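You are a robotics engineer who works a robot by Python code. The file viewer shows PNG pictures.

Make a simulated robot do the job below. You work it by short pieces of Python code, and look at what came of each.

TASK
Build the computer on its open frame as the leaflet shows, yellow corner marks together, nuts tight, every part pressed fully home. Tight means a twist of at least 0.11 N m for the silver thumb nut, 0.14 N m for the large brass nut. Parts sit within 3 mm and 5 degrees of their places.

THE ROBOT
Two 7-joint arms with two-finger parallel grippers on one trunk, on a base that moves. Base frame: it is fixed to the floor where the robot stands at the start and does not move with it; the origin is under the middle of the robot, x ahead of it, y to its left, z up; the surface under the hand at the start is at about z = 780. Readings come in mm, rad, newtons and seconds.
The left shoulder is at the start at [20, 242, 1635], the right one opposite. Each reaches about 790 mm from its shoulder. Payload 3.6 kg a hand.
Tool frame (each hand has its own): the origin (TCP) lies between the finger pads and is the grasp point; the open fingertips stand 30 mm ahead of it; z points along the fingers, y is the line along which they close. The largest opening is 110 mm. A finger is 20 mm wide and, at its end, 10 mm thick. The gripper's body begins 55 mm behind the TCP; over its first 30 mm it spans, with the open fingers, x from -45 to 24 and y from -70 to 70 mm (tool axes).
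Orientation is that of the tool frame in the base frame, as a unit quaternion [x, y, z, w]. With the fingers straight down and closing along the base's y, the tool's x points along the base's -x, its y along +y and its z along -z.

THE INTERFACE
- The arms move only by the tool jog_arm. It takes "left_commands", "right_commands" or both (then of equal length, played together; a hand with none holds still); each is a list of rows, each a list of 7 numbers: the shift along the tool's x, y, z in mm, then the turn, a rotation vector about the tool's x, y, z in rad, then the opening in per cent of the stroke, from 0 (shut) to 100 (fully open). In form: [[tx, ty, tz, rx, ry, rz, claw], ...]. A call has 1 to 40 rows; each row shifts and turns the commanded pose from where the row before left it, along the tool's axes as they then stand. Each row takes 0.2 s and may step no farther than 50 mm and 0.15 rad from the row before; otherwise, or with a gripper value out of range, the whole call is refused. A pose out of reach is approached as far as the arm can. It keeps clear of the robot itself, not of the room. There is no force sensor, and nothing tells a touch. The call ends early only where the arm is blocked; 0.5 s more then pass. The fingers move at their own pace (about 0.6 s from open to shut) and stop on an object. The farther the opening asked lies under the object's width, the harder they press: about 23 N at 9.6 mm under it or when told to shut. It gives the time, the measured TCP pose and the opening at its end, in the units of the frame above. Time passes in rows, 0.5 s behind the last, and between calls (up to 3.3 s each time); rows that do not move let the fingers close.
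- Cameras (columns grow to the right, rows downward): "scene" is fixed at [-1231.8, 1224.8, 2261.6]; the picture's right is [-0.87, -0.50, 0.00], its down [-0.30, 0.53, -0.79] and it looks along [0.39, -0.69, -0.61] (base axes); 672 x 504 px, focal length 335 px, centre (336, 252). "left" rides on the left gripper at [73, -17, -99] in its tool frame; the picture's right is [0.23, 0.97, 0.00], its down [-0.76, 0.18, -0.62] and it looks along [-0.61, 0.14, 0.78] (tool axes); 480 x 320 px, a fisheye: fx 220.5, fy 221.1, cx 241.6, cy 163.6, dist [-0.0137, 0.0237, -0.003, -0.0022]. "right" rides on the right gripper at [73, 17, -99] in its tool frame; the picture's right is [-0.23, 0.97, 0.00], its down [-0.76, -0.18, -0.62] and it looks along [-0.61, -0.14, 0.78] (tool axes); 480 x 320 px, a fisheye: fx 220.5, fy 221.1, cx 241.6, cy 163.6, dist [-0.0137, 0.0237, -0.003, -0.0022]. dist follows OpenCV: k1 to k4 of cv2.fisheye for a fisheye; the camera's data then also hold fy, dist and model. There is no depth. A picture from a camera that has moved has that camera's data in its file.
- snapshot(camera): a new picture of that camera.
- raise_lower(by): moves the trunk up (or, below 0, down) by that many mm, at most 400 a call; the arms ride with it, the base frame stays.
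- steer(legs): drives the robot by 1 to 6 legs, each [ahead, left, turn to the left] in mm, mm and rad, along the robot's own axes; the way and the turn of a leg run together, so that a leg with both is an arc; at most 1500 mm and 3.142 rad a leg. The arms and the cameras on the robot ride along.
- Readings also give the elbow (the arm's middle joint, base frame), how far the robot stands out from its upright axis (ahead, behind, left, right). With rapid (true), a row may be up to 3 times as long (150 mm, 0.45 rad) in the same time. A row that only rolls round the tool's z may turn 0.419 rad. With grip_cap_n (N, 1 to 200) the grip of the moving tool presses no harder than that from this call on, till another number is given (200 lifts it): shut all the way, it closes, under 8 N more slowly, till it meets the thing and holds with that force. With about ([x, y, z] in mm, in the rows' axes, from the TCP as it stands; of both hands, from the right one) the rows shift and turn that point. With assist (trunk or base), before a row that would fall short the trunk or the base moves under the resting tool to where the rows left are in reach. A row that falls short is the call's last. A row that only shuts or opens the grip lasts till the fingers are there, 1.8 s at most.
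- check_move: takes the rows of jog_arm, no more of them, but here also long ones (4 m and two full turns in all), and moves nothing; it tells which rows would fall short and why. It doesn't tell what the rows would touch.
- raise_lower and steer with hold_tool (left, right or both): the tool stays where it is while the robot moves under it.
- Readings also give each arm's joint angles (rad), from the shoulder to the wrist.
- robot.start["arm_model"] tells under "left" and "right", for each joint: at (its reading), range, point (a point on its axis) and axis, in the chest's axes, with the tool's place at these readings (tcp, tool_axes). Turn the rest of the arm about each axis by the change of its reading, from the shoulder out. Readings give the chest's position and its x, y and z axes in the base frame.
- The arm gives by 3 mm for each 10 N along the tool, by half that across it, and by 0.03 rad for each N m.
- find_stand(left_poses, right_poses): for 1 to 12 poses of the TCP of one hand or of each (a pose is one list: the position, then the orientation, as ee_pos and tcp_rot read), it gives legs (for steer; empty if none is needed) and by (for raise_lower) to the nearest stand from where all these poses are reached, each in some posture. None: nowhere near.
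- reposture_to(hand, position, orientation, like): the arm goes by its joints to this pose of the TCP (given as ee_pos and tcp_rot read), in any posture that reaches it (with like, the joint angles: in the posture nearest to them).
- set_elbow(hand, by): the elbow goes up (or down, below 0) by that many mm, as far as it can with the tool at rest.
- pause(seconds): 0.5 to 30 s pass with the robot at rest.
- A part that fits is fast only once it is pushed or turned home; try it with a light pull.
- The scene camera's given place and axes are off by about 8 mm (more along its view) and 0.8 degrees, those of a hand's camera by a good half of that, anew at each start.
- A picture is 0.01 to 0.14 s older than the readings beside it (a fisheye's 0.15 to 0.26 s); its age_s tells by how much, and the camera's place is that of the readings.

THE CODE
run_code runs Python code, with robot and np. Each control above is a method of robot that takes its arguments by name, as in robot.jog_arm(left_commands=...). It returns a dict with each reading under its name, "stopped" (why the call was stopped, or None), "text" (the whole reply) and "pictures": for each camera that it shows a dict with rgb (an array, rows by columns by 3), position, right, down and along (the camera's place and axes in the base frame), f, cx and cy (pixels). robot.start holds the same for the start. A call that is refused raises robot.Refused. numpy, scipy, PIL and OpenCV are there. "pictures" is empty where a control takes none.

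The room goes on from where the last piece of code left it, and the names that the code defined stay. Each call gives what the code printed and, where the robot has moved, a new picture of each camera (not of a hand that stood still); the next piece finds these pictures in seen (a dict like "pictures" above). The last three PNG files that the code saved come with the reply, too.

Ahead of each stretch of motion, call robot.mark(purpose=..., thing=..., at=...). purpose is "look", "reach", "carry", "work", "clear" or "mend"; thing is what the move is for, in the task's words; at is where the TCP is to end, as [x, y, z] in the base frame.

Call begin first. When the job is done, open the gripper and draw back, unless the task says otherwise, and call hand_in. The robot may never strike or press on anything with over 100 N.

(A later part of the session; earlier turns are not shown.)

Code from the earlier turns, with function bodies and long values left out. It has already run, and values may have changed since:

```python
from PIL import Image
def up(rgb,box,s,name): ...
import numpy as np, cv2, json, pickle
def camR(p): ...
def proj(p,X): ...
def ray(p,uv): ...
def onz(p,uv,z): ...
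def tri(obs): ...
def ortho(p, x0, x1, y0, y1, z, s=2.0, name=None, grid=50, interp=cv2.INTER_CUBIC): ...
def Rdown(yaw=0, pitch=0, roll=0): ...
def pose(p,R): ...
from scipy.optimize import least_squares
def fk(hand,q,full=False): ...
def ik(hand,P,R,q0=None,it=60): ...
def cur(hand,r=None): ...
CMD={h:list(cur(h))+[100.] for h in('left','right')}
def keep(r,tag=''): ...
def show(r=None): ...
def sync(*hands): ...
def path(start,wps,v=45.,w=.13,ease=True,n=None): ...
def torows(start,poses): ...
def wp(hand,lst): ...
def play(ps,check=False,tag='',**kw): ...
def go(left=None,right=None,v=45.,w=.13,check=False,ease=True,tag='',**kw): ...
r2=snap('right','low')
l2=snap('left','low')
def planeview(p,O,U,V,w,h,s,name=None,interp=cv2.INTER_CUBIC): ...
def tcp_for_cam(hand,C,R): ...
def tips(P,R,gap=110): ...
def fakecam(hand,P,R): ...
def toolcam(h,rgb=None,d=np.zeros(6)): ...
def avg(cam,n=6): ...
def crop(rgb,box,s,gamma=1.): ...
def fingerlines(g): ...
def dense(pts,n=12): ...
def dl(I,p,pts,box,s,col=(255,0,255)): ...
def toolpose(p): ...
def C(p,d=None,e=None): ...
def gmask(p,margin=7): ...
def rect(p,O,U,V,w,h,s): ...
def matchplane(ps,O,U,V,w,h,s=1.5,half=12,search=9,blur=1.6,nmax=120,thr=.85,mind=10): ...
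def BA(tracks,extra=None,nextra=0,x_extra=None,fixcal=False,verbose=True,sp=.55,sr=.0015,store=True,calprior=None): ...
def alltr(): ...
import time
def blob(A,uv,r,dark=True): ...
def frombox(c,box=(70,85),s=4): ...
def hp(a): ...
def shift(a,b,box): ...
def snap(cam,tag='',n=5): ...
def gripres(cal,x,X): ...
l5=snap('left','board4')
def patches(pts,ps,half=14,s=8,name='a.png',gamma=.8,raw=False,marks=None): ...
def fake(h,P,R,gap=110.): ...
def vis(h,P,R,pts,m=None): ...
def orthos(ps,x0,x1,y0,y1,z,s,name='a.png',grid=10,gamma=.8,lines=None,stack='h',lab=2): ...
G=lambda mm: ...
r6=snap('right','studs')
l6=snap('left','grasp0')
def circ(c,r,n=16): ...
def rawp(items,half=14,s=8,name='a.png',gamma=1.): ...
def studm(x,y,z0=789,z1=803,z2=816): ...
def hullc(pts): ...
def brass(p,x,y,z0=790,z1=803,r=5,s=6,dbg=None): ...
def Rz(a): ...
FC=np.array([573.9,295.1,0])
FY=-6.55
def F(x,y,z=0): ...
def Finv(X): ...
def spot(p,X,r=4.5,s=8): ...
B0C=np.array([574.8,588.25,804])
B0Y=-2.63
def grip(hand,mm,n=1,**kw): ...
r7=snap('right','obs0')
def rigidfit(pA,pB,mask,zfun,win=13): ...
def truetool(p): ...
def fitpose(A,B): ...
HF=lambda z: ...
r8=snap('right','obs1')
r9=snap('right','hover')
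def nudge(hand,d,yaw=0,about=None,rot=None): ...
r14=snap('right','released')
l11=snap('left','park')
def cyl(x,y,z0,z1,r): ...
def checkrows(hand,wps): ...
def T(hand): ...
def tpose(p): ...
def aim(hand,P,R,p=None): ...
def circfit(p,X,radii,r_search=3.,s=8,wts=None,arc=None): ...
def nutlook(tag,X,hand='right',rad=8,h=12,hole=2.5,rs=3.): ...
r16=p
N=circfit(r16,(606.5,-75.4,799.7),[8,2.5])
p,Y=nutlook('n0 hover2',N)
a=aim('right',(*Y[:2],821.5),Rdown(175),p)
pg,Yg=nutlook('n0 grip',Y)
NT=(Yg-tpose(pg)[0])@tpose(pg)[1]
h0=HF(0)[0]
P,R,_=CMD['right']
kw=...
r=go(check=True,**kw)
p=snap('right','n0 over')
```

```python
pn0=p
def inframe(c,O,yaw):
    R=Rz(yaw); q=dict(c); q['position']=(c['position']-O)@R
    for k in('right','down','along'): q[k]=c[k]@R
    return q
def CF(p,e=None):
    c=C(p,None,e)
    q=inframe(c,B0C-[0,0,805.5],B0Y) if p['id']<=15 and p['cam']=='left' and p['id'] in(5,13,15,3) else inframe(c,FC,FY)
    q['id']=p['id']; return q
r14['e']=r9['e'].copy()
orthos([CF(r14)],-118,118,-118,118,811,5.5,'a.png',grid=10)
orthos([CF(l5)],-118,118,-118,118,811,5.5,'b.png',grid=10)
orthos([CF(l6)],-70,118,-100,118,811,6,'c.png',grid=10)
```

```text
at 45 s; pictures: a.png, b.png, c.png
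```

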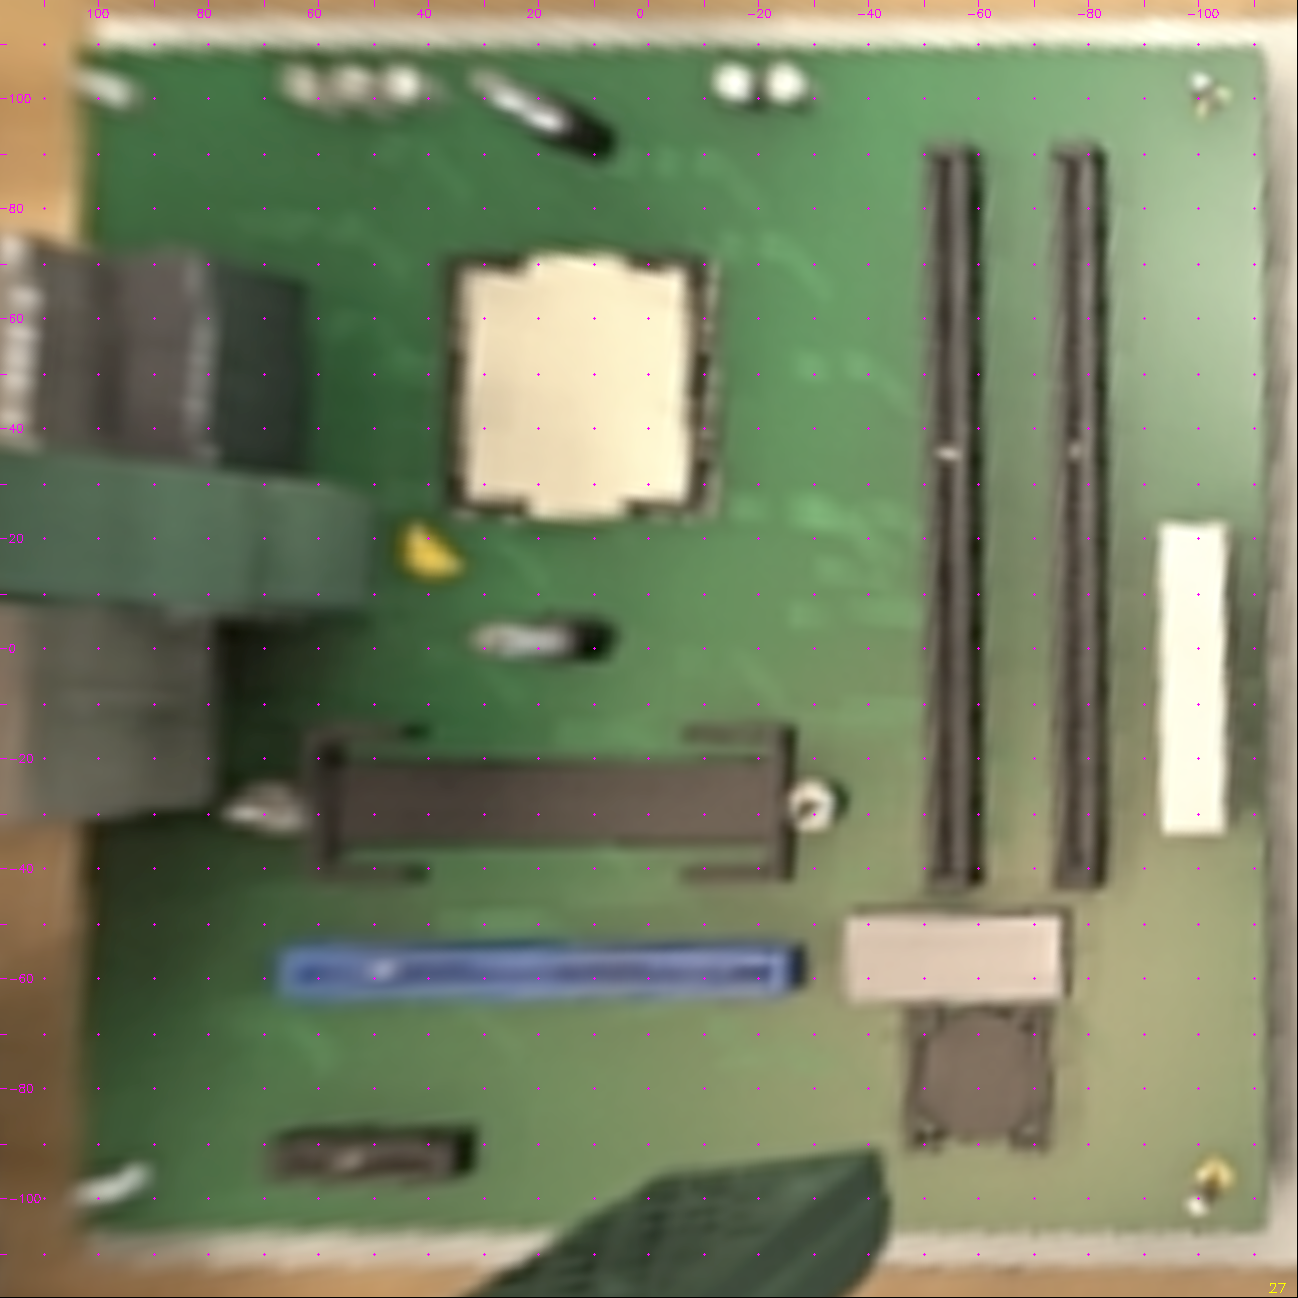

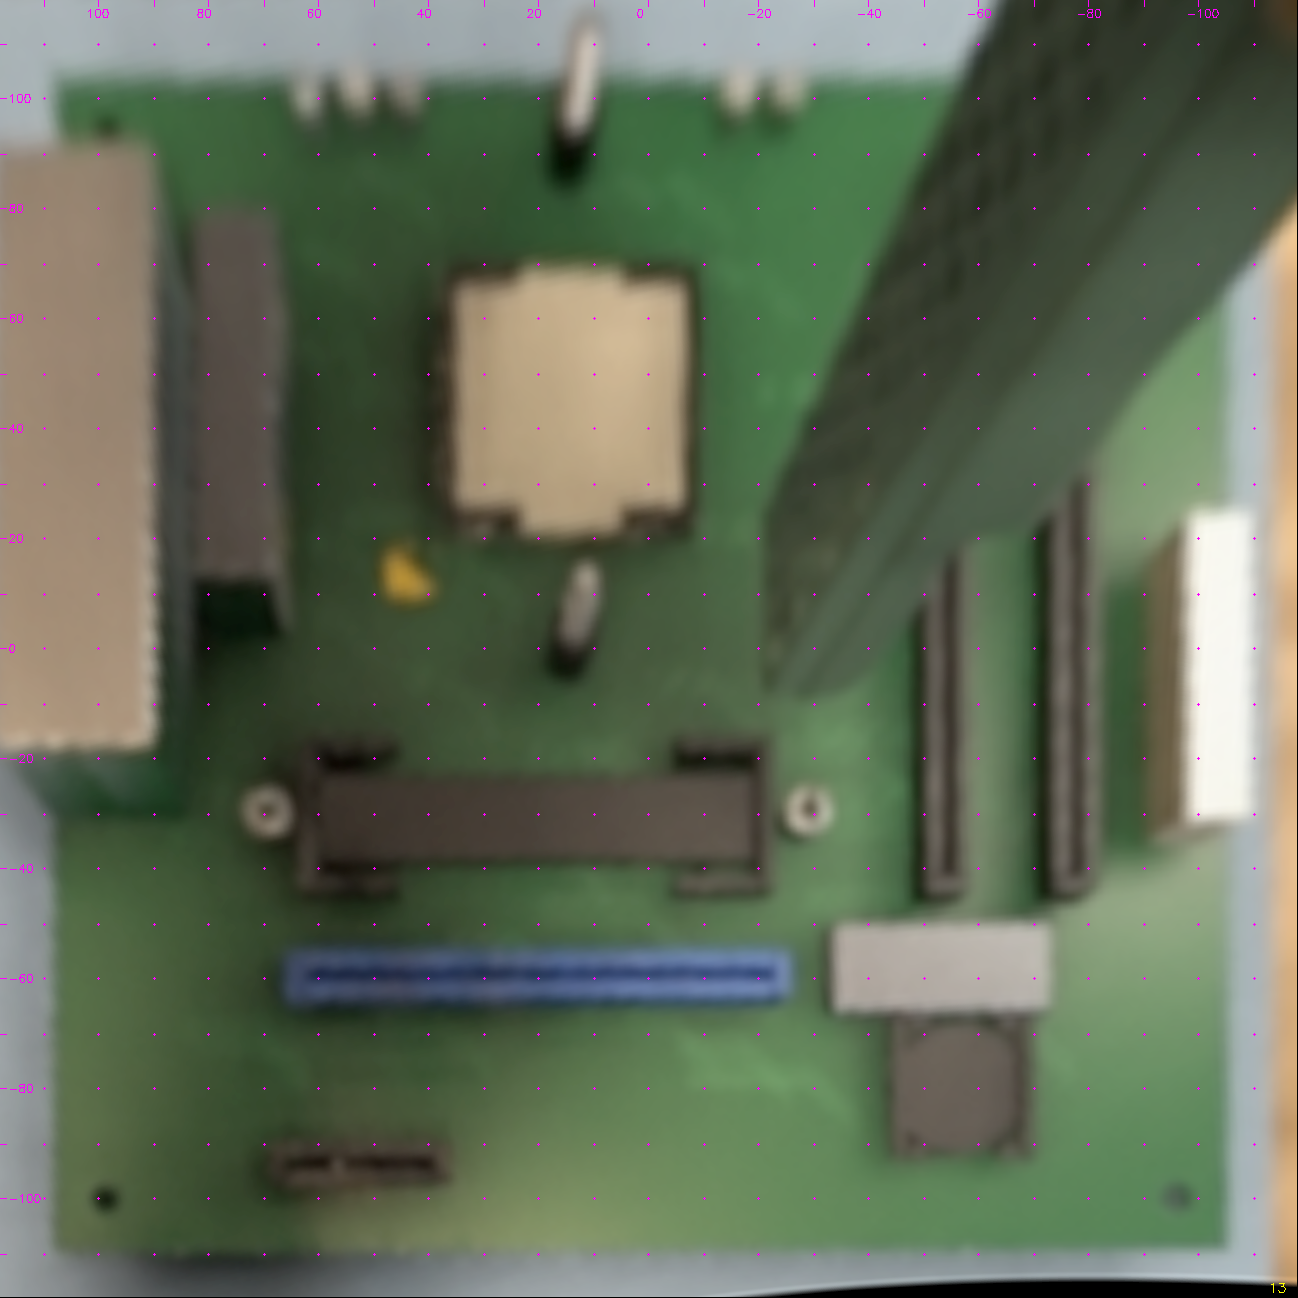

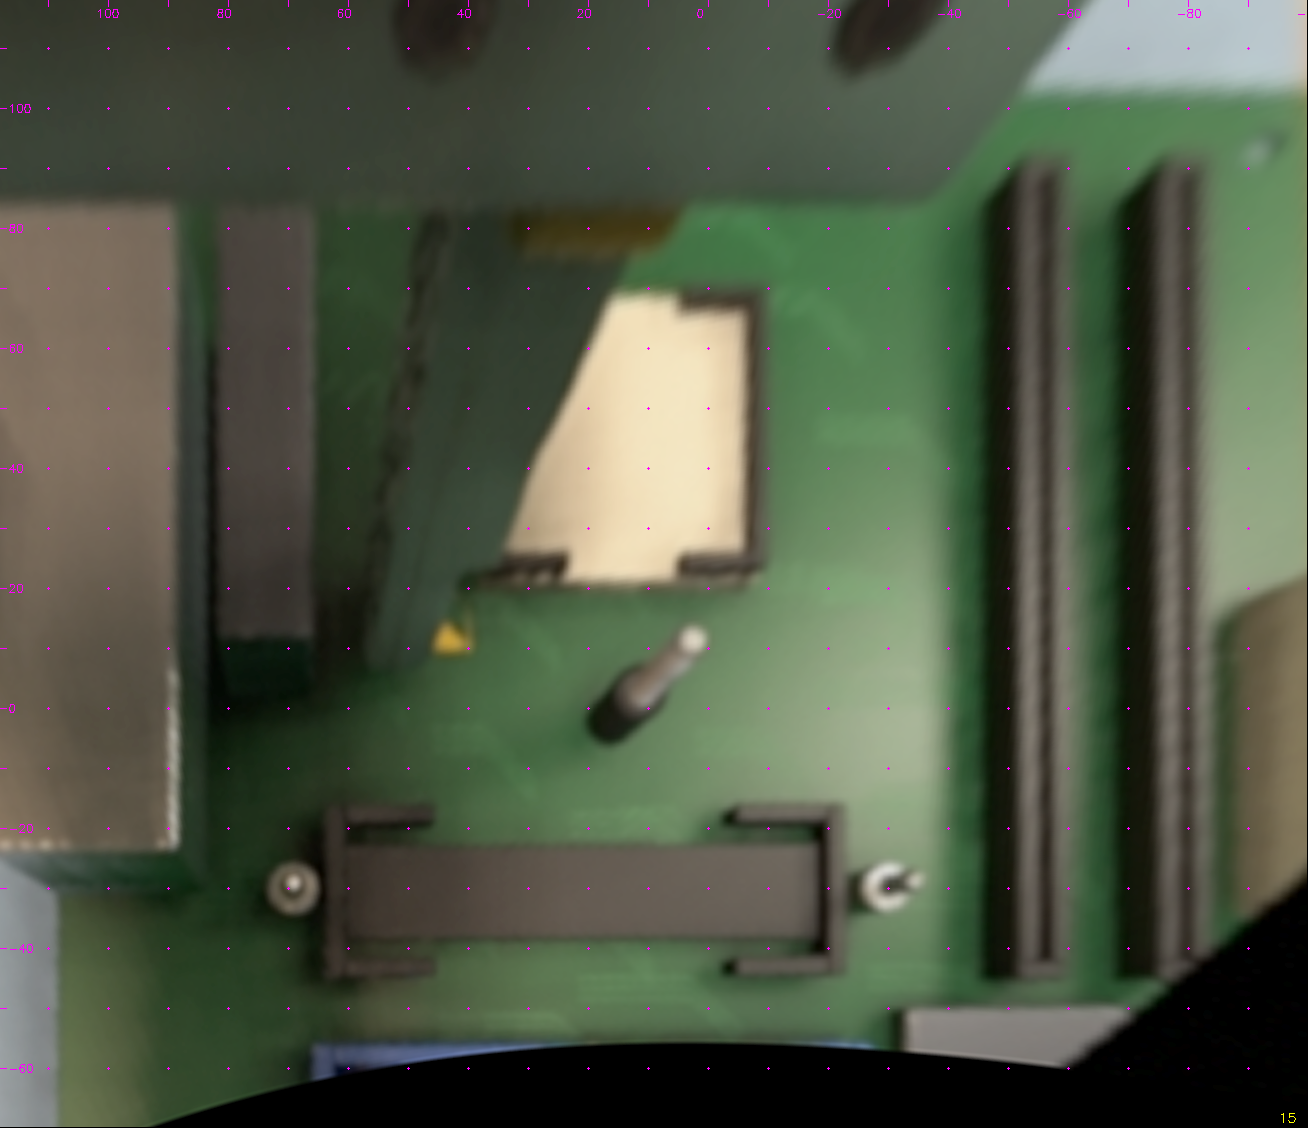

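```python
ZB=805.5
# name: [x0,x1,y0,y1,z0,z1] in board coords (frame coords for FM)
BM={'board':[-110,110,-110,110,ZB-2,ZB],
 'chip':[-66,-49.7,-73.7,-33.7,ZB,811.5],'atx':[-34.5,22,-104,-92,ZB,817.5],
 'pcie':[-64.5,-54.7,-25.5,66,ZB,812.5],'x1':[-98,-89,36,68.5,ZB,812.5],
 'ram1':[-45,91,-58.5,-50.5,ZB,812.5],'ram2':[-45,91,-81.5,-73.5,ZB,812.5],
 'cpu':[22,70,-10,38,ZB,810],'m2':[-38.3,-22.5,-19,60,ZB,808],
 'bat':[-92.5,-67,-70.5,-44.5,ZB,809],'io':[-28,68,84,110,ZB,836.5],'vrm':[7,69,66,80,ZB,826]}
FM={'plate':[-119,119,-213,119,784.5,790.5],'psu':[0,120,-204,-144,790.5,889],
    'rail1':[-113,-7,-152,-138,790.5,803],'rail2':[-113,-7,-196,-182,790.5,803]}
BOFF=np.zeros(3)  # board offset in frame coords: dx,dy,yaw(deg)
def Bw(X):
    X=np.asarray(X,float); return (X@Rz(BOFF[2]).T+[BOFF[0],BOFF[1],0])@Rz(FY).T+FC
def Binv(X):
    return (Finv(X)-[BOFF[0],BOFF[1],0])@Rz(BOFF[2])
def Fw(X): return np.asarray(X,float)@Rz(FY).T+FC
def boxtop(b): x0,x1,y0,y1,z0,z1=b; return np.array([(x0,y0,z1),(x1,y0,z1),(x1,y1,z1),(x0,y1,z1),(x0,y0,z1)],float)
def overlay(p,name='a.png',box=(0,0,480,230),s=3,extra=(),gamma=.8,model=True):
    c=C(p); I=crop(p['rgb'],box,s,gamma)
    if model:
        for b in BM.values(): dl(I,c,Bw(boxtop(b)),box,s)
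        for b in FM.values(): dl(I,c,Fw(boxtop(b)),box,s,(0,255,255))
    for L in extra: dl(I,c,L,box,s,(255,255,0))
    if name: Image.fromarray(I).save(name)
    return I
Image.fromarray(np.vstack([overlay(pn0,None),overlay(r14,None)])).save('a.png')
orthos([CF(r7),CF(r2)],-130,30,-225,-110,803,5.5,'b.png',grid=10)
```

```text
at 45 s; pictures: a.png, b.png
```

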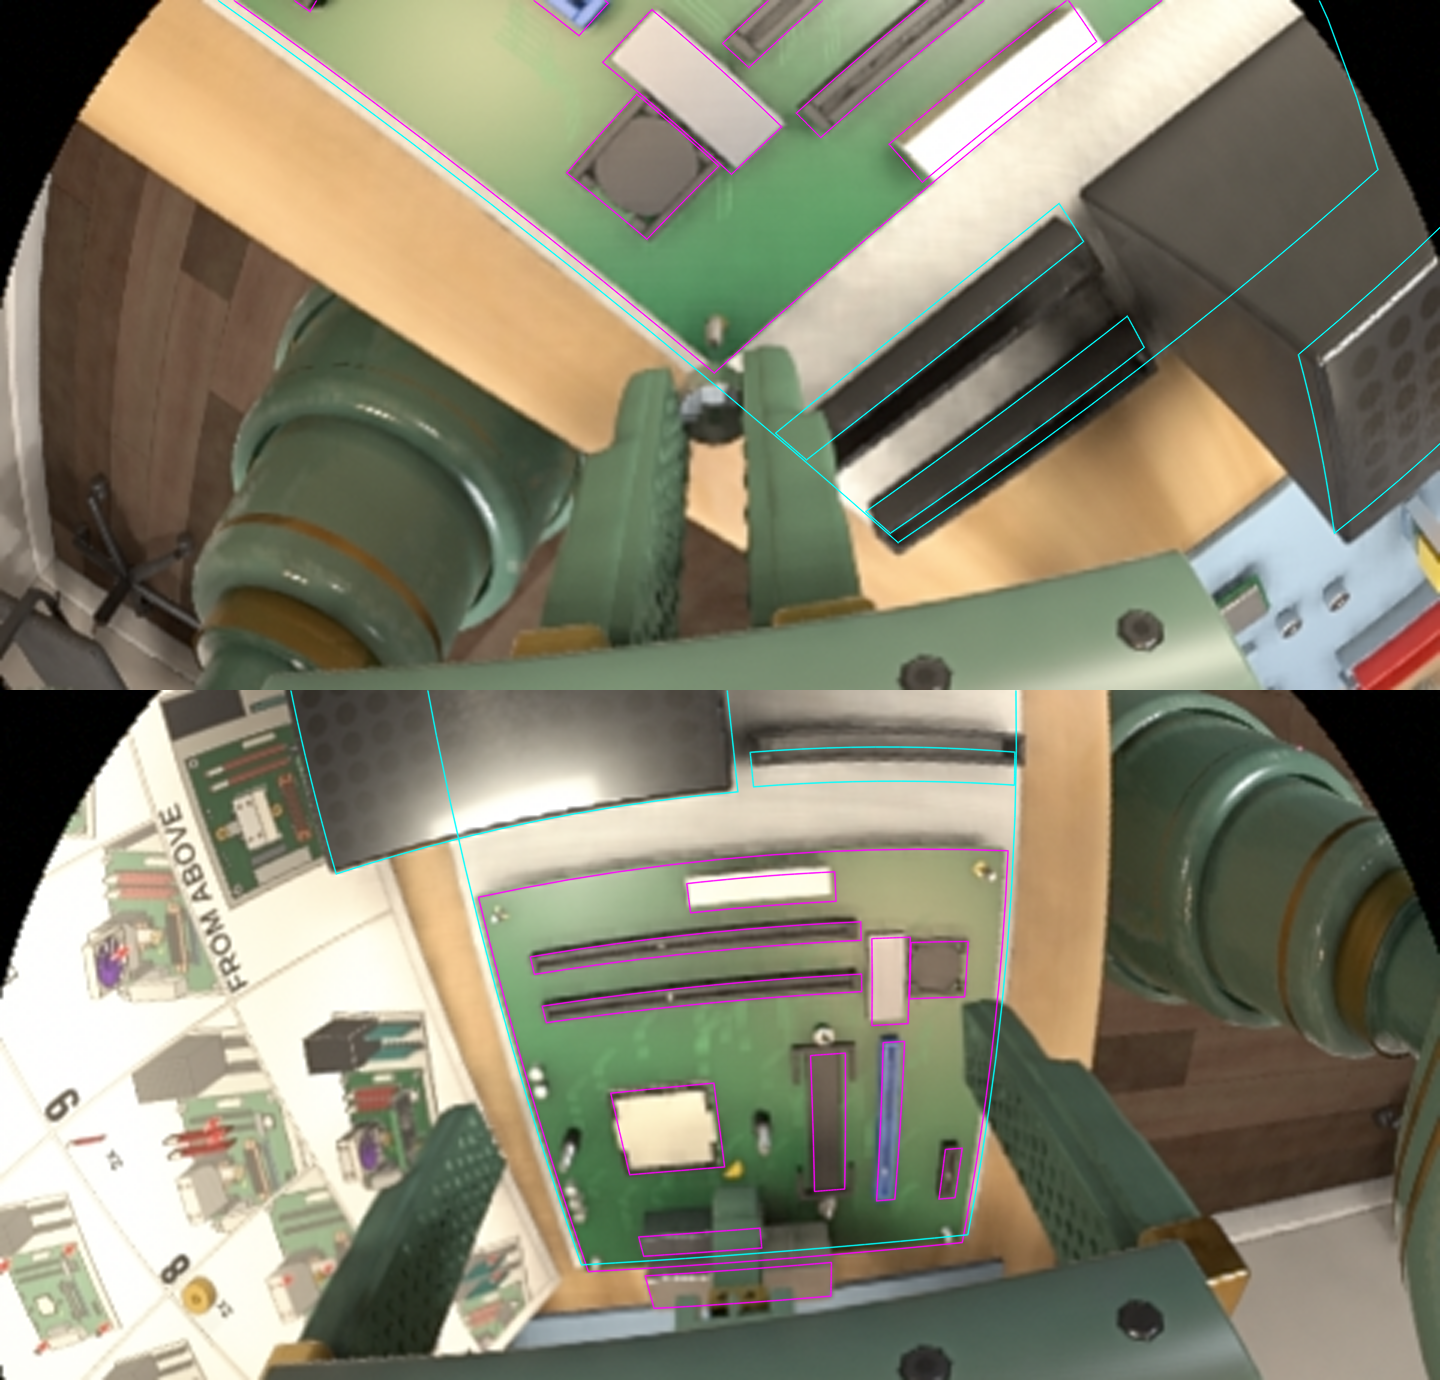

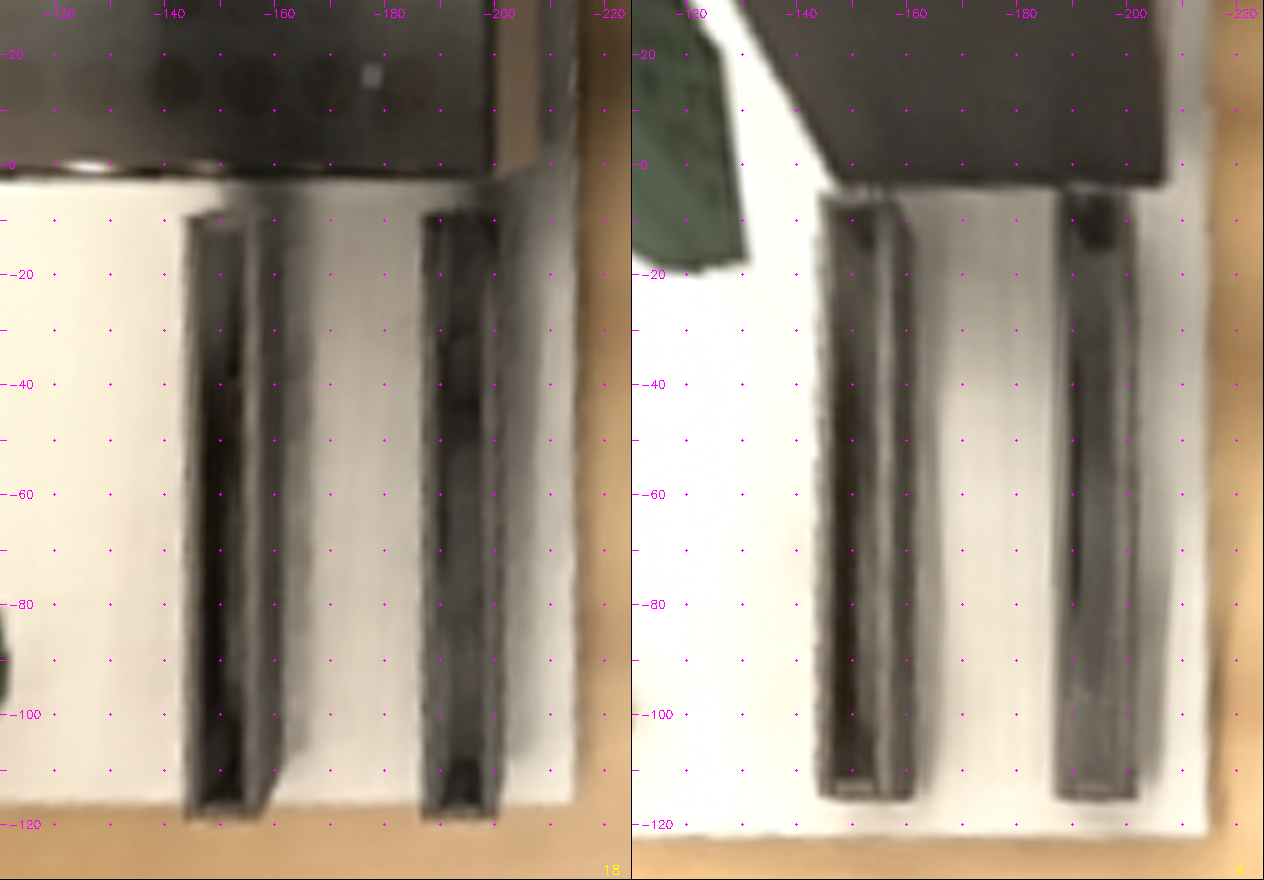

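```python
FM['rail1']=[-116.5,-8.5,-157.5,-144.5,790.5,806]; FM['rail2']=[-116.5,-8.5,-200.5,-187.5,790.5,806]; FM['psu']=[0,120,-208,-146,790.5,890]; FM['plate']=[-120,120,-216,120,784.5,790.5]
BM['atx']=[-34.5,22,-104,-92,ZB,818]
TOPS={'chip','atx','board','plate','io'}
OCC=[]   # further occluders: (frame 'B'/'F', box)
SKIP=set()
def era(p): return 'B0' if p['id']<=15 and p['cam']=='left' else ('none' if p['id']<26 else 'F')
def toW(fr,X,p,bo=None):
    X=np.asarray(X,float)
    if fr=='F': return Fw(X)
    if era(p)=='B0': return (X-[0,0,805.5])@Rz(B0Y).T+B0C
    bo=BOFF if bo is None else bo
    return (X@Rz(bo[2]).T+[bo[0],bo[1],0])@Rz(FY).T+FC
def toL(fr,X,p):
    if fr=='F': return Finv(X)
    return (np.asarray(X)-B0C)@Rz(B0Y)+[0,0,805.5] if era(p)=='B0' else Binv(X)
def hit(o,X,b,eps=.6):
    lo=np.array(b[0::2])+eps; hi=np.array(b[1::2])-eps; d=X-o
    with np.errstate(divide='ignore',invalid='ignore'):
        t1=(lo-o)/d; t2=(hi-o)/d
    return (np.minimum(t1,t2).max(1)<np.minimum(np.maximum(t1,t2).min(1),.995))
def ept(b,side,t,top):
    z=b[5] if top else b[4]
    if side<2: return np.stack([np.full_like(t,b[side]),b[2]+t*(b[3]-b[2]),np.full_like(t,z)],1)
    return np.stack([b[0]+t*(b[1]-b[0]),np.full_like(t,b[side]),np.full_like(t,z)],1)
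def edges(p,rng=3.,mask=None,step=4.):
    c=C(p); m=gmask(p,5); 
    if p.get('mask') is not None: m=m|p['mask']
    img=cv2.GaussianBlur(np.sqrt(p['rgb'].astype(np.float32)+3),(0,0),.6); out=[]
    sets=[('F',FM)]+([('B',BM)] if era(p)!='none' else [])
    for fr,M in sets:
        o=toL(fr,c['position'],p)
        for nm,b in M.items():
            if nm in SKIP: continue
            for side in range(4):
                if (nm,side) in SKIP: continue
                L=(b[3]-b[2]) if side<2 else (b[1]-b[0]); n=max(2,int(L/step)); t=np.linspace(2/L,1-2/L,n)
                vis_=(o[side//2]<b[side]) if side%2==0 else (o[side//2]>b[side])
                top=(nm in TOPS) or not vis_
                X=ept(b,side,t,top); W=toW(fr,X,p); W2=toW(fr,ept(b,side,t+.2/L,top),p)
                ok=np.ones(n,bool)
                for f2,M2 in sets:
                    for n2,b2 in list(M2.items())+[('o',bb) for ff,bb in OCC if ff==f2 and p['id']>=bb[6]]:
                        if n2==nm: continue
                        g=[b2[0]-2.5,b2[1]+2.5,b2[2]-2.5,b2[3]+2.5,b2[4],b2[5]] if n2 not in('plate',) and not(n2=='board' and fr=='B') else b2[:6]
                        if n2=='plate': continue
                        if n2=='board' and fr=='B': continue
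                        ok&=~hit(toL(f2,c['position'],p),toL(f2,W,p),g,0)
                uv=proj(c,W); tn=proj(c,W2)-uv; tn/=np.linalg.norm(tn,axis=1,keepdims=True)+1e-9; nr=np.c_[-tn[:,1],tn[:,0]]
                iu=np.round(uv).astype(int); ok&=(iu[:,0]>4)&(iu[:,0]<475)&(iu[:,1]>4)&(iu[:,1]<315)
                ok[ok]&=m[iu[ok,1],iu[ok,0]]==0
                if not ok.any(): continue
                t,uv,nr,tn=t[ok],uv[ok],nr[ok],tn[ok]; s=np.arange(-rng-.5,rng+.51,.25); pr=0
                for k in(-1,0,1):
                    g=(uv[:,None]+s[None,:,None]*nr[:,None]+k*tn[:,None]).astype(np.float32); pr=pr+cv2.remap(img,g[...,0],g[...,1],cv2.INTER_CUBIC)/3
                gr=np.linalg.norm(pr[:,4:]-pr[:,:-4],axis=2); ss=s[2:-2]; j=gr.argmax(1); mx=gr.max(1)
                w=np.clip(gr-.7*mx[:,None],0,None)*(np.abs(ss[None]-ss[j][:,None])<1.6); off=(w*ss).sum(1)/(w.sum(1)+1e-9)
                k=(mx>.5)&(j>0)&(j<len(ss)-1)
                if k.sum()>=2: out.append(dict(fr=fr,nm=nm,side=side,top=top,t=t[k],uv=uv[k]+off[k,None]*nr[k],nr=nr[k],w=min(1,np.sqrt(6/k.sum()))))
    return out
def eres(p,E,e,bo=None,Ms=None):
    c=C(p,None,e); Ms=Ms or {'B':BM,'F':FM}
    W=np.vstack([toW(g['fr'],ept(Ms[g['fr']][g['nm']],g['side'],g['t'],g['top']),p,bo) for g in E])
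    uv=np.vstack([g['uv'] for g in E]); nr=np.vstack([g['nr'] for g in E]); w=np.concatenate([np.full(len(g['t']),g['w']) for g in E])
    r=((proj(c,W)-uv)*nr).sum(1); return r,w
def robw(r,s=.35): return np.sign(r)*np.sqrt(2*np.log1p((r/s)**2/2))
PS=np.array([1.3,1.3,1.3,.004,.004,.004])
def locate(p,verbose=True,fit_bo=False,only=None):
    e=p.get('e',np.zeros(6)).copy()
    for rng in(4,2.5,1.8):
        p['e']=e; E=[g for g in edges(p,rng) if only is None or g['fr']==only]
        def f(x):
            r,w=eres(p,E,x*PS); return np.r_[robw(r,.35 if rng<3 else .8)*w,x]
        s=least_squares(f,e/PS); e=s.x*PS
    p['e']=e; r,w=eres(p,E,e)
    if verbose: print('loc',p['id'],'n',len(r),'med',np.median(np.abs(r)).round(2),'e',e[:3].round(2),np.degrees(e[3:]).round(2),'sd',(np.sqrt(np.diag(np.linalg.inv(s.jac.T@s.jac)))*PS)[:3].round(2))
    return E
PRI={k:{n:list(b) for n,b in M.items()} for k,M in(('B',BM),('F',FM))}
def refit(ps,rngs=(3.5,2.5,2),fixed=(),fit_bo=True):
    global BOFF
    keys=[(k,n,i) for k,M in(('B',BM),('F',FM)) for n in M for i in(0,1,2,3,5) if not(n in('board','plate') and i==5)]
    for rng in rngs:
        Es=[edges(p,rng) for p in ps]; Mm={'B':BM,'F':FM}
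        e0=[p.get('e_ba',np.zeros(6)) for p in ps]; sg=[PS*(.25 if 'e_ba' in p else 1) for p in ps]
        x0=np.r_[[Mm[k][n][i] for k,n,i in keys],BOFF,np.concatenate([(p.get('e',np.zeros(6))-a)/s_ for p,a,s_ in zip(ps,e0,sg)])]; nk=len(keys)
        pv=np.array([PRI[k][n][i] for k,n,i in keys])
        def un(x):
            Ms={k:{n:list(b) for n,b in M.items()} for k,M in Mm.items()}
            for (k,n,i),v in zip(keys,x): Ms[k][n][i]=v
            return Ms
        def f(x):
            Ms=un(x); out=[]
            for j,(p,E) in enumerate(zip(ps,Es)):
                if E: r,w=eres(p,E,e0[j]+x[nk+3+6*j:nk+9+6*j]*sg[j],x[nk:nk+3],Ms); out.append(robw(r,.35 if rng<3 else .7)*w)
            return np.r_[np.concatenate(out),(x[:nk]-pv)/1.5,(x[nk:nk+3]-(0 if fit_bo else BOFF))/(np.array([1,1,.4])*(1 if fit_bo else .01)),x[nk+3:]]
        s=least_squares(f,x0,max_nfev=8); x=s.x; Ms=un(x); BM.update(Ms['B']); FM.update(Ms['F']); BOFF=x[nk:nk+3].copy()
        for j,p in enumerate(ps): p['e']=e0[j]+x[nk+3+6*j:nk+9+6*j]*sg[j]
    for n,b in list(BM.items())+list(FM.items()): print(n,np.round(b,1))
    print('BOFF',BOFF)
    for p,E in zip(ps,Es):
        if E: r,w=eres(p,E,p['e']); print(p['id'],len(r),np.median(np.abs(r)).round(2),p['e'][:3].round(2),np.degrees(p['e'][3:]).round(2))
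for p in(l5,l2,l6,r2,r6,r7,r8): p['e_ba']=p['e'].copy()
m=np.zeros((320,480),np.uint8); m[168:,205:280]=1; r14['mask']=m
t0=time.time(); MP=[l5,l2,l6,r2,r6,r7,r8,r14,pn0,l11]; refit(MP); print(time.time()-t0)
Image.fromarray(np.vstack([overlay(pn0,None),overlay(r14,None)])).save('a.png')
```

```text
board [-109.9  108.9 -109.   110.   803.5  805.5]
chip [-65.7 -50.  -73.  -33.8 805.5 810.5]
atx [ -34.1   20.6 -104.4  -93.   805.5  818.2]
pcie [-62.7 -56.  -24.5  65.5 805.5 815.9]
x1 [-97.6 -90.1  37.   68.  805.5 812.6]
ram1 [-44.8  89.1 -57.  -50.1 805.5 810.7]
ram2 [-45.1  89.9 -80.  -72.6 805.5 809.7]
cpu [ 24.1  67.5  -6.5  35.4 805.5 810. ]
m2 [-38.3 -21.8 -21.6  63.7 805.5 808.4]
bat [-92.6 -65.8 -70.3 -44.  805.5 809.1]
io [-30.2  66.1  83.9 110.  805.5 839. ]
vrm [  4.4  67.3  66.2  81.8 805.5 826. ]
plate [-121.9  122.8 -214.8  122.3  784.5  790.5]
psu [   0.6  121.  -207.5 -143.7  790.5  889.6]
rail1 [-116.    -8.2 -159.3 -145.6  790.5  806.9]
rail2 [-116.    -8.3 -201.6 -187.8  790.5  806.7]
BOFF [ 0.585 -0.38   0.144]
13 507 0.14 [-0.69  0.01 -0.2 ] [ 0.   -0.02  0.06]
5 762 0.23 [0.77 1.43 0.42] [-0.1  -0.03  0.08]
15 324 0.25 [-0.07 -0.69 -0.75] [ 0.08 -0.01  0.06]
4 338 0.24 [-0.41  0.73  0.81] [0.15 0.07 0.03]
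14 150 0.1 [ 1.14  0.42 -1.37] [ 0.   -0.16 -0.51]
18 288 0.14 [-0.29 -0.14 -1.14] [-0.03  0.06  0.09]
19 256 0.13 [ 0.89 -0.3  -0.11] [-0.04  0.01  0.04]
27 680 0.25 [ 0.29  1.43 -0.17] [-0.05  0.1   0.22]
33 311 0.18 [-0.28  0.   -1.67] [ 0.08  0.48 -0.07]
29 282 0.15 [-0.58  0.83 -1.81] [-0.07 -0.1   0.07]
53.340967893600464
at 45 s; pictures: a.png
```

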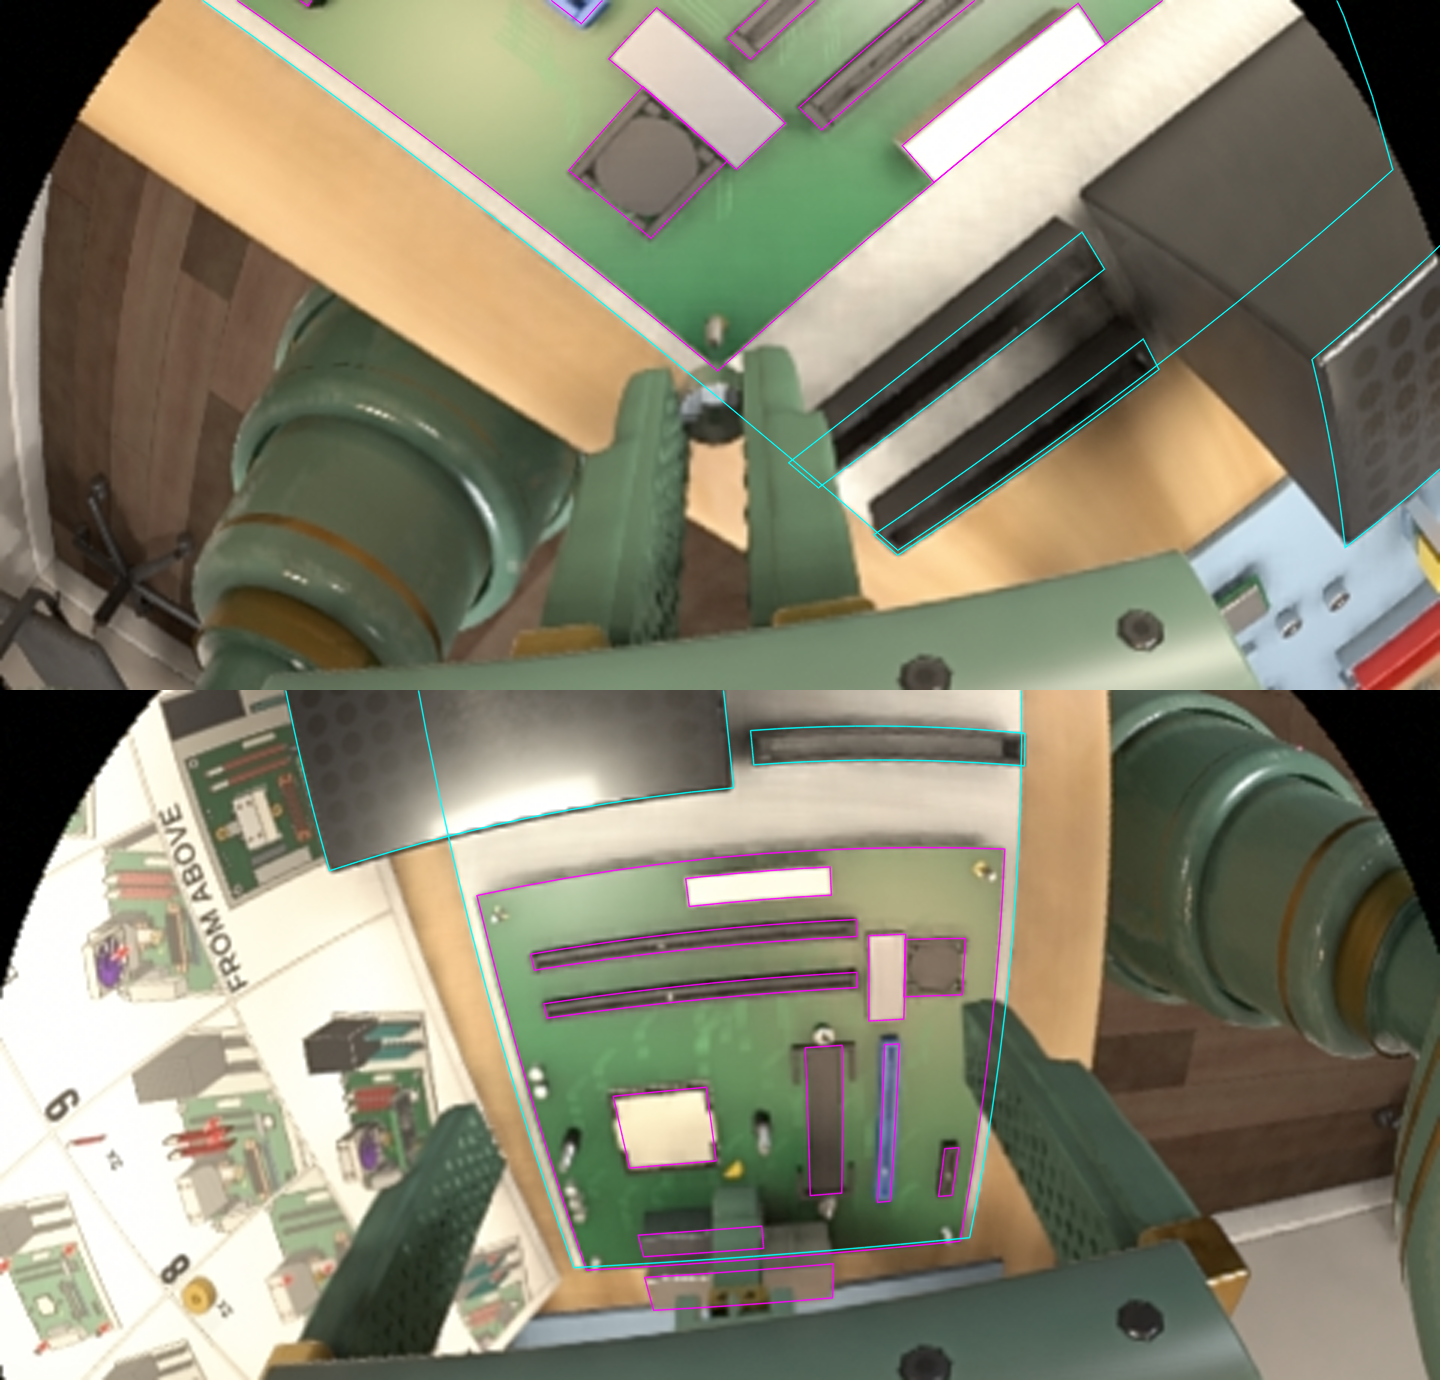

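```python
SKIP|={'cpu','pcie','x1'}
def pinm(h,z0=805.5,z1=816.5,r=2.): return [circ((*h[:2],z0),r),circ((*h[:2],z1-1.5),r),circ((*h[:2],z1),r*.5)]
def rel(p,X,part):
    P,R=tpose(p); return np.asarray(X)-(P+R@part)
locate(pn0)
NB=NT+[0,0,12]
print('pin tip - nut bottom',rel(pn0,(*h0[:2],816.5),NB))
rawp([[(pn0,(*h0[:2],812),pinm(h0)),(pn0,(*h0[:2],812),[])]],half=14,s=16)
P,R=tpose(pn0); Y=P+R@NT
rawp([[(pn0,Y,cyl(*Y[:2],Y[2]-12,Y[2],8)+[circ(Y,2.5)]),(pn0,Y,[])]],half=24,s=10,name='b.png')
```

```text
loc 33 n 306 med 0.17 e [-0.27  0.04 -1.7 ] [ 0.06  0.48 -0.06] sd [0.12 0.1  0.16]
pin tip - nut bottom [  0.512   1.822 -18.524]
at 45 s; pictures: a.png, b.png
```

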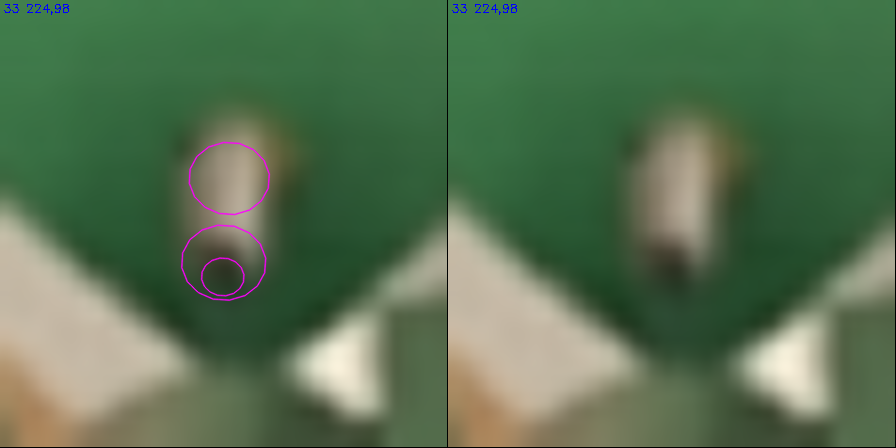

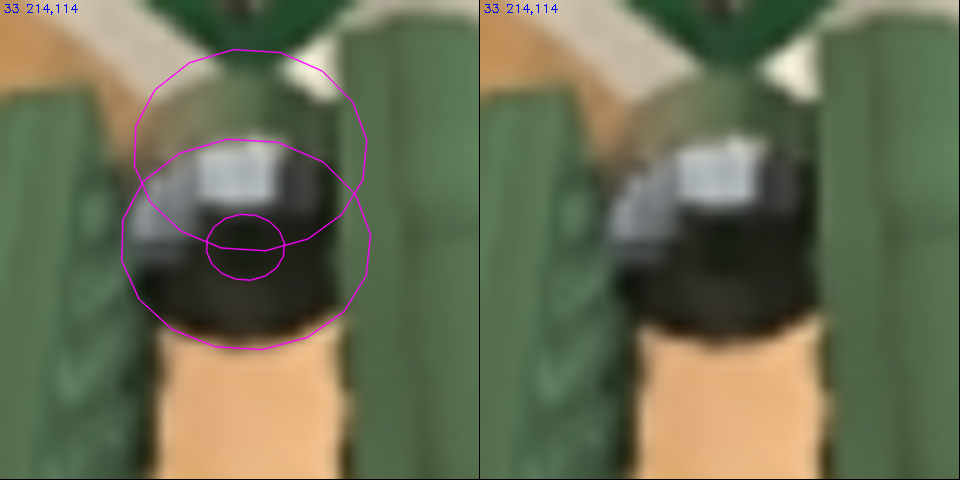

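```python
def align(hand,p,part,X,Rwant=None):
    """command that brings the held point `part` (tool frame) to X, and the true tool orientation to Rwant"""
    P,R=tpose(p); Rw=R if Rwant is None else Rwant
    return aim(hand,np.asarray(X,float)-Rw@part,Rw,p)
def look(hand,tag,part=None,X=None,prev=None,**k):
    p=snap(hand,tag)
    if prev is not None and 'e' in prev: p['e']=prev['e'].copy()
    if prev is not None and 'mask' in prev: p['mask']=prev['mask']
    locate(p,**k); P,R=tpose(p)
    if X is not None: print('target - part',rel(p,X,part).round(2),'P',P.round(1),'tilt',np.degrees(np.cross(R[:,2],[0,0,-1])).round(2))
    return p
nm=np.zeros((320,480),np.uint8); nm[110:160,215:260]=1; pn0['mask']=nm
go(right=[align('right',pn0,NB,(*h0[:2],818.5),Rdown(230))],v=8); show()
p=look('right','n0 low',NB,(*h0[:2],816.5),pn0)
```

```text
left [519.  638.2 927.7] cmd-meas [1.  1.8 2.3] [-0.23  0.11  0.  ] gap 57.7 q [0.284, 0.836, -0.26, 1.958, 1.738, -2.311, 1.319] elb [255.1, 747.9, 1063.3]
right [463.1 208.1 852.9] cmd-meas [ 0.101  0.961 -3.421] [ 0.13 -0.52 -0.53] gap 14.0 q [0.48, 0.314, -0.993, 1.899, 1.36, -2.313, -2.089] elb [316.4, -37.5, 990.4]
base [136.6, 279.3, -0.001] chest [164.6, 279.7, 1270.4] [0.9965, -0.0016, -0.0835] stopped None t 46.4
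loc 34 n 296 med 0.16 e [-0.15 -0.15 -0.68] [0.28 0.24 0.08] sd [0.1  0.08 0.14]
target - part [ 0.61 -0.59 -2.13] P [462.5 207.4 852.5] tilt [-0.07 -0.   -0.  ]
at 46 s; pictures: scene, right
```

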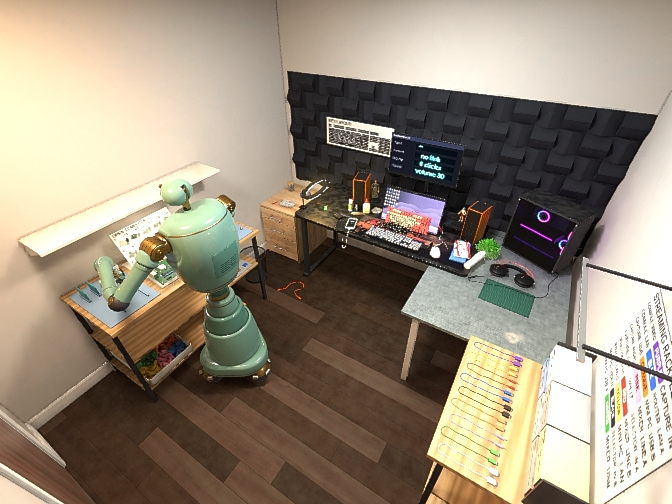

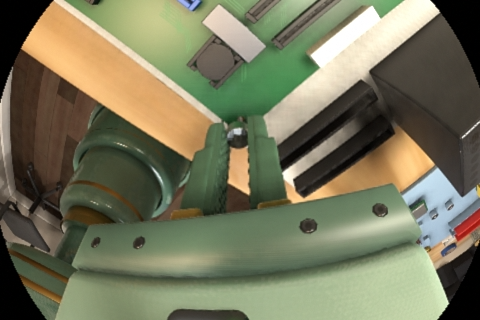

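```python
a=align('right',p,NB,(*h0[:2],817))
go(right=[a,(a[0]+[0,0,-7],)],v=3,ease=False); show()
p=look('right','n0 on',NB,(*h0[:2],816.5),p)
def inhand(p,part=None,name='a.png',half=30,s=9):
    P,R=tpose(p); Y=P+R@(NT if part is None else part)
    rawp([[(p,Y,cyl(*Y[:2],Y[2]-9,Y[2],8)+[circ(Y,2.5)]),(p,Y,[])]],half=half,s=s,name=name,gamma=.7)
inhand(p)
```

```text
left [519.  638.2 927.7] cmd-meas [1.  1.8 2.3] [-0.23  0.11  0.  ] gap 57.7 q [0.284, 0.836, -0.26, 1.958, 1.738, -2.311, 1.319] elb [255.1, 747.9, 1063.3]
right [464.1 205.5 844.8] cmd-meas [-0.291  2.976 -3.956] [ 0.13 -0.52 -0.38] gap 14.0 q [0.469, 0.314, -0.997, 1.876, 1.318, -2.267, -2.128] elb [311.9, -32.0, 990.5]
base [136.6, 279.3, -0.001] chest [164.6, 279.6, 1270.4] [0.9965, -0.0016, -0.0835] stopped None t 47.5
loc 35 n 290 med 0.17 e [-0.64  0.04 -1.01] [0.34 0.26 0.01] sd [0.08 0.07 0.13]
target - part [0.92 0.51 6.83] P [462.2 206.3 843.5] tilt [-0.03  0.02  0.  ]
at 48 s; pictures: scene, right, a.png
```

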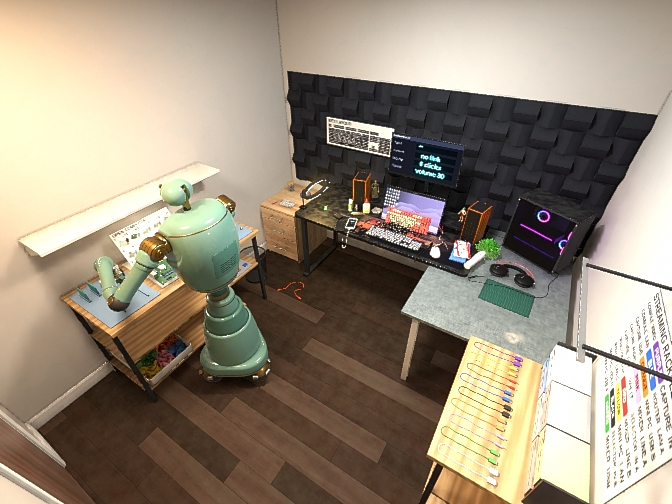

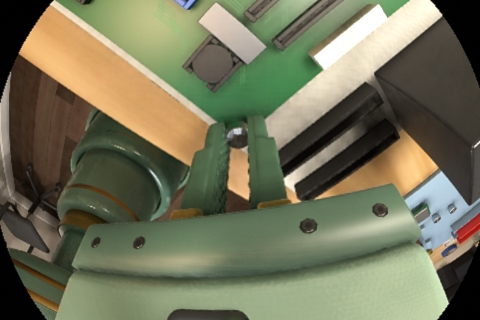

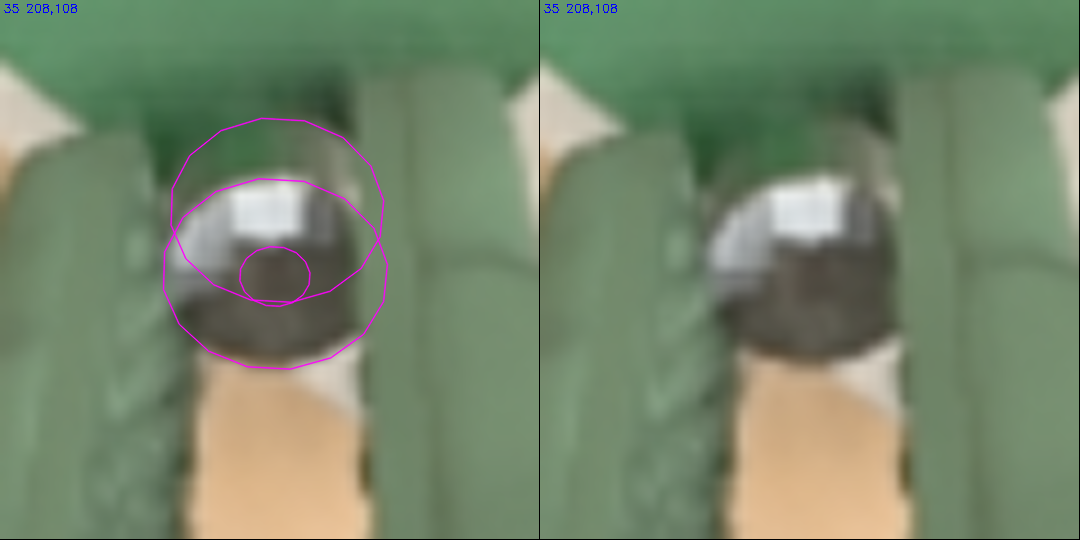

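```python
robot.mark(purpose='work',thing='silver thumb nut',at=[h0[0],h0[1],839])
go(right=[nudge('right',(.4,.2,-3.5))],v=2,ease=False); show()
p=look('right','n0 on2',NB,(*h0[:2],816.5),p); inhand(p)
```

```text
left [518.8 638.1 927.9] cmd-meas [1.2 1.9 2.1] [-0.23  0.11  0.  ] gap 57.7 q [0.284, 0.836, -0.26, 1.958, 1.738, -2.311, 1.319] elb [255.1, 747.9, 1063.3]
right [464.2 207.1 842.8] cmd-meas [ 0.009  1.576 -5.456] [ 0.13 -0.52 -0.53] gap 14.0 q [0.468, 0.314, -0.997, 1.869, 1.311, -2.258, -2.138] elb [311.9, -32.0, 990.5]
base [136.6, 279.3, -0.001] chest [164.3, 279.5, 1270.5] [0.9965, -0.0017, -0.0831] stopped None t 48.2
loc 36 n 274 med 0.17 e [-0.72  0.3  -1.69] [ 0.32  0.37 -0.03] sd [0.08 0.07 0.13]
target - part [0.32 0.35 9.63] P [462.8 206.5 840.7] tilt [-0.07 -0.1  -0.  ]
at 48 s; pictures: scene, a.png
```

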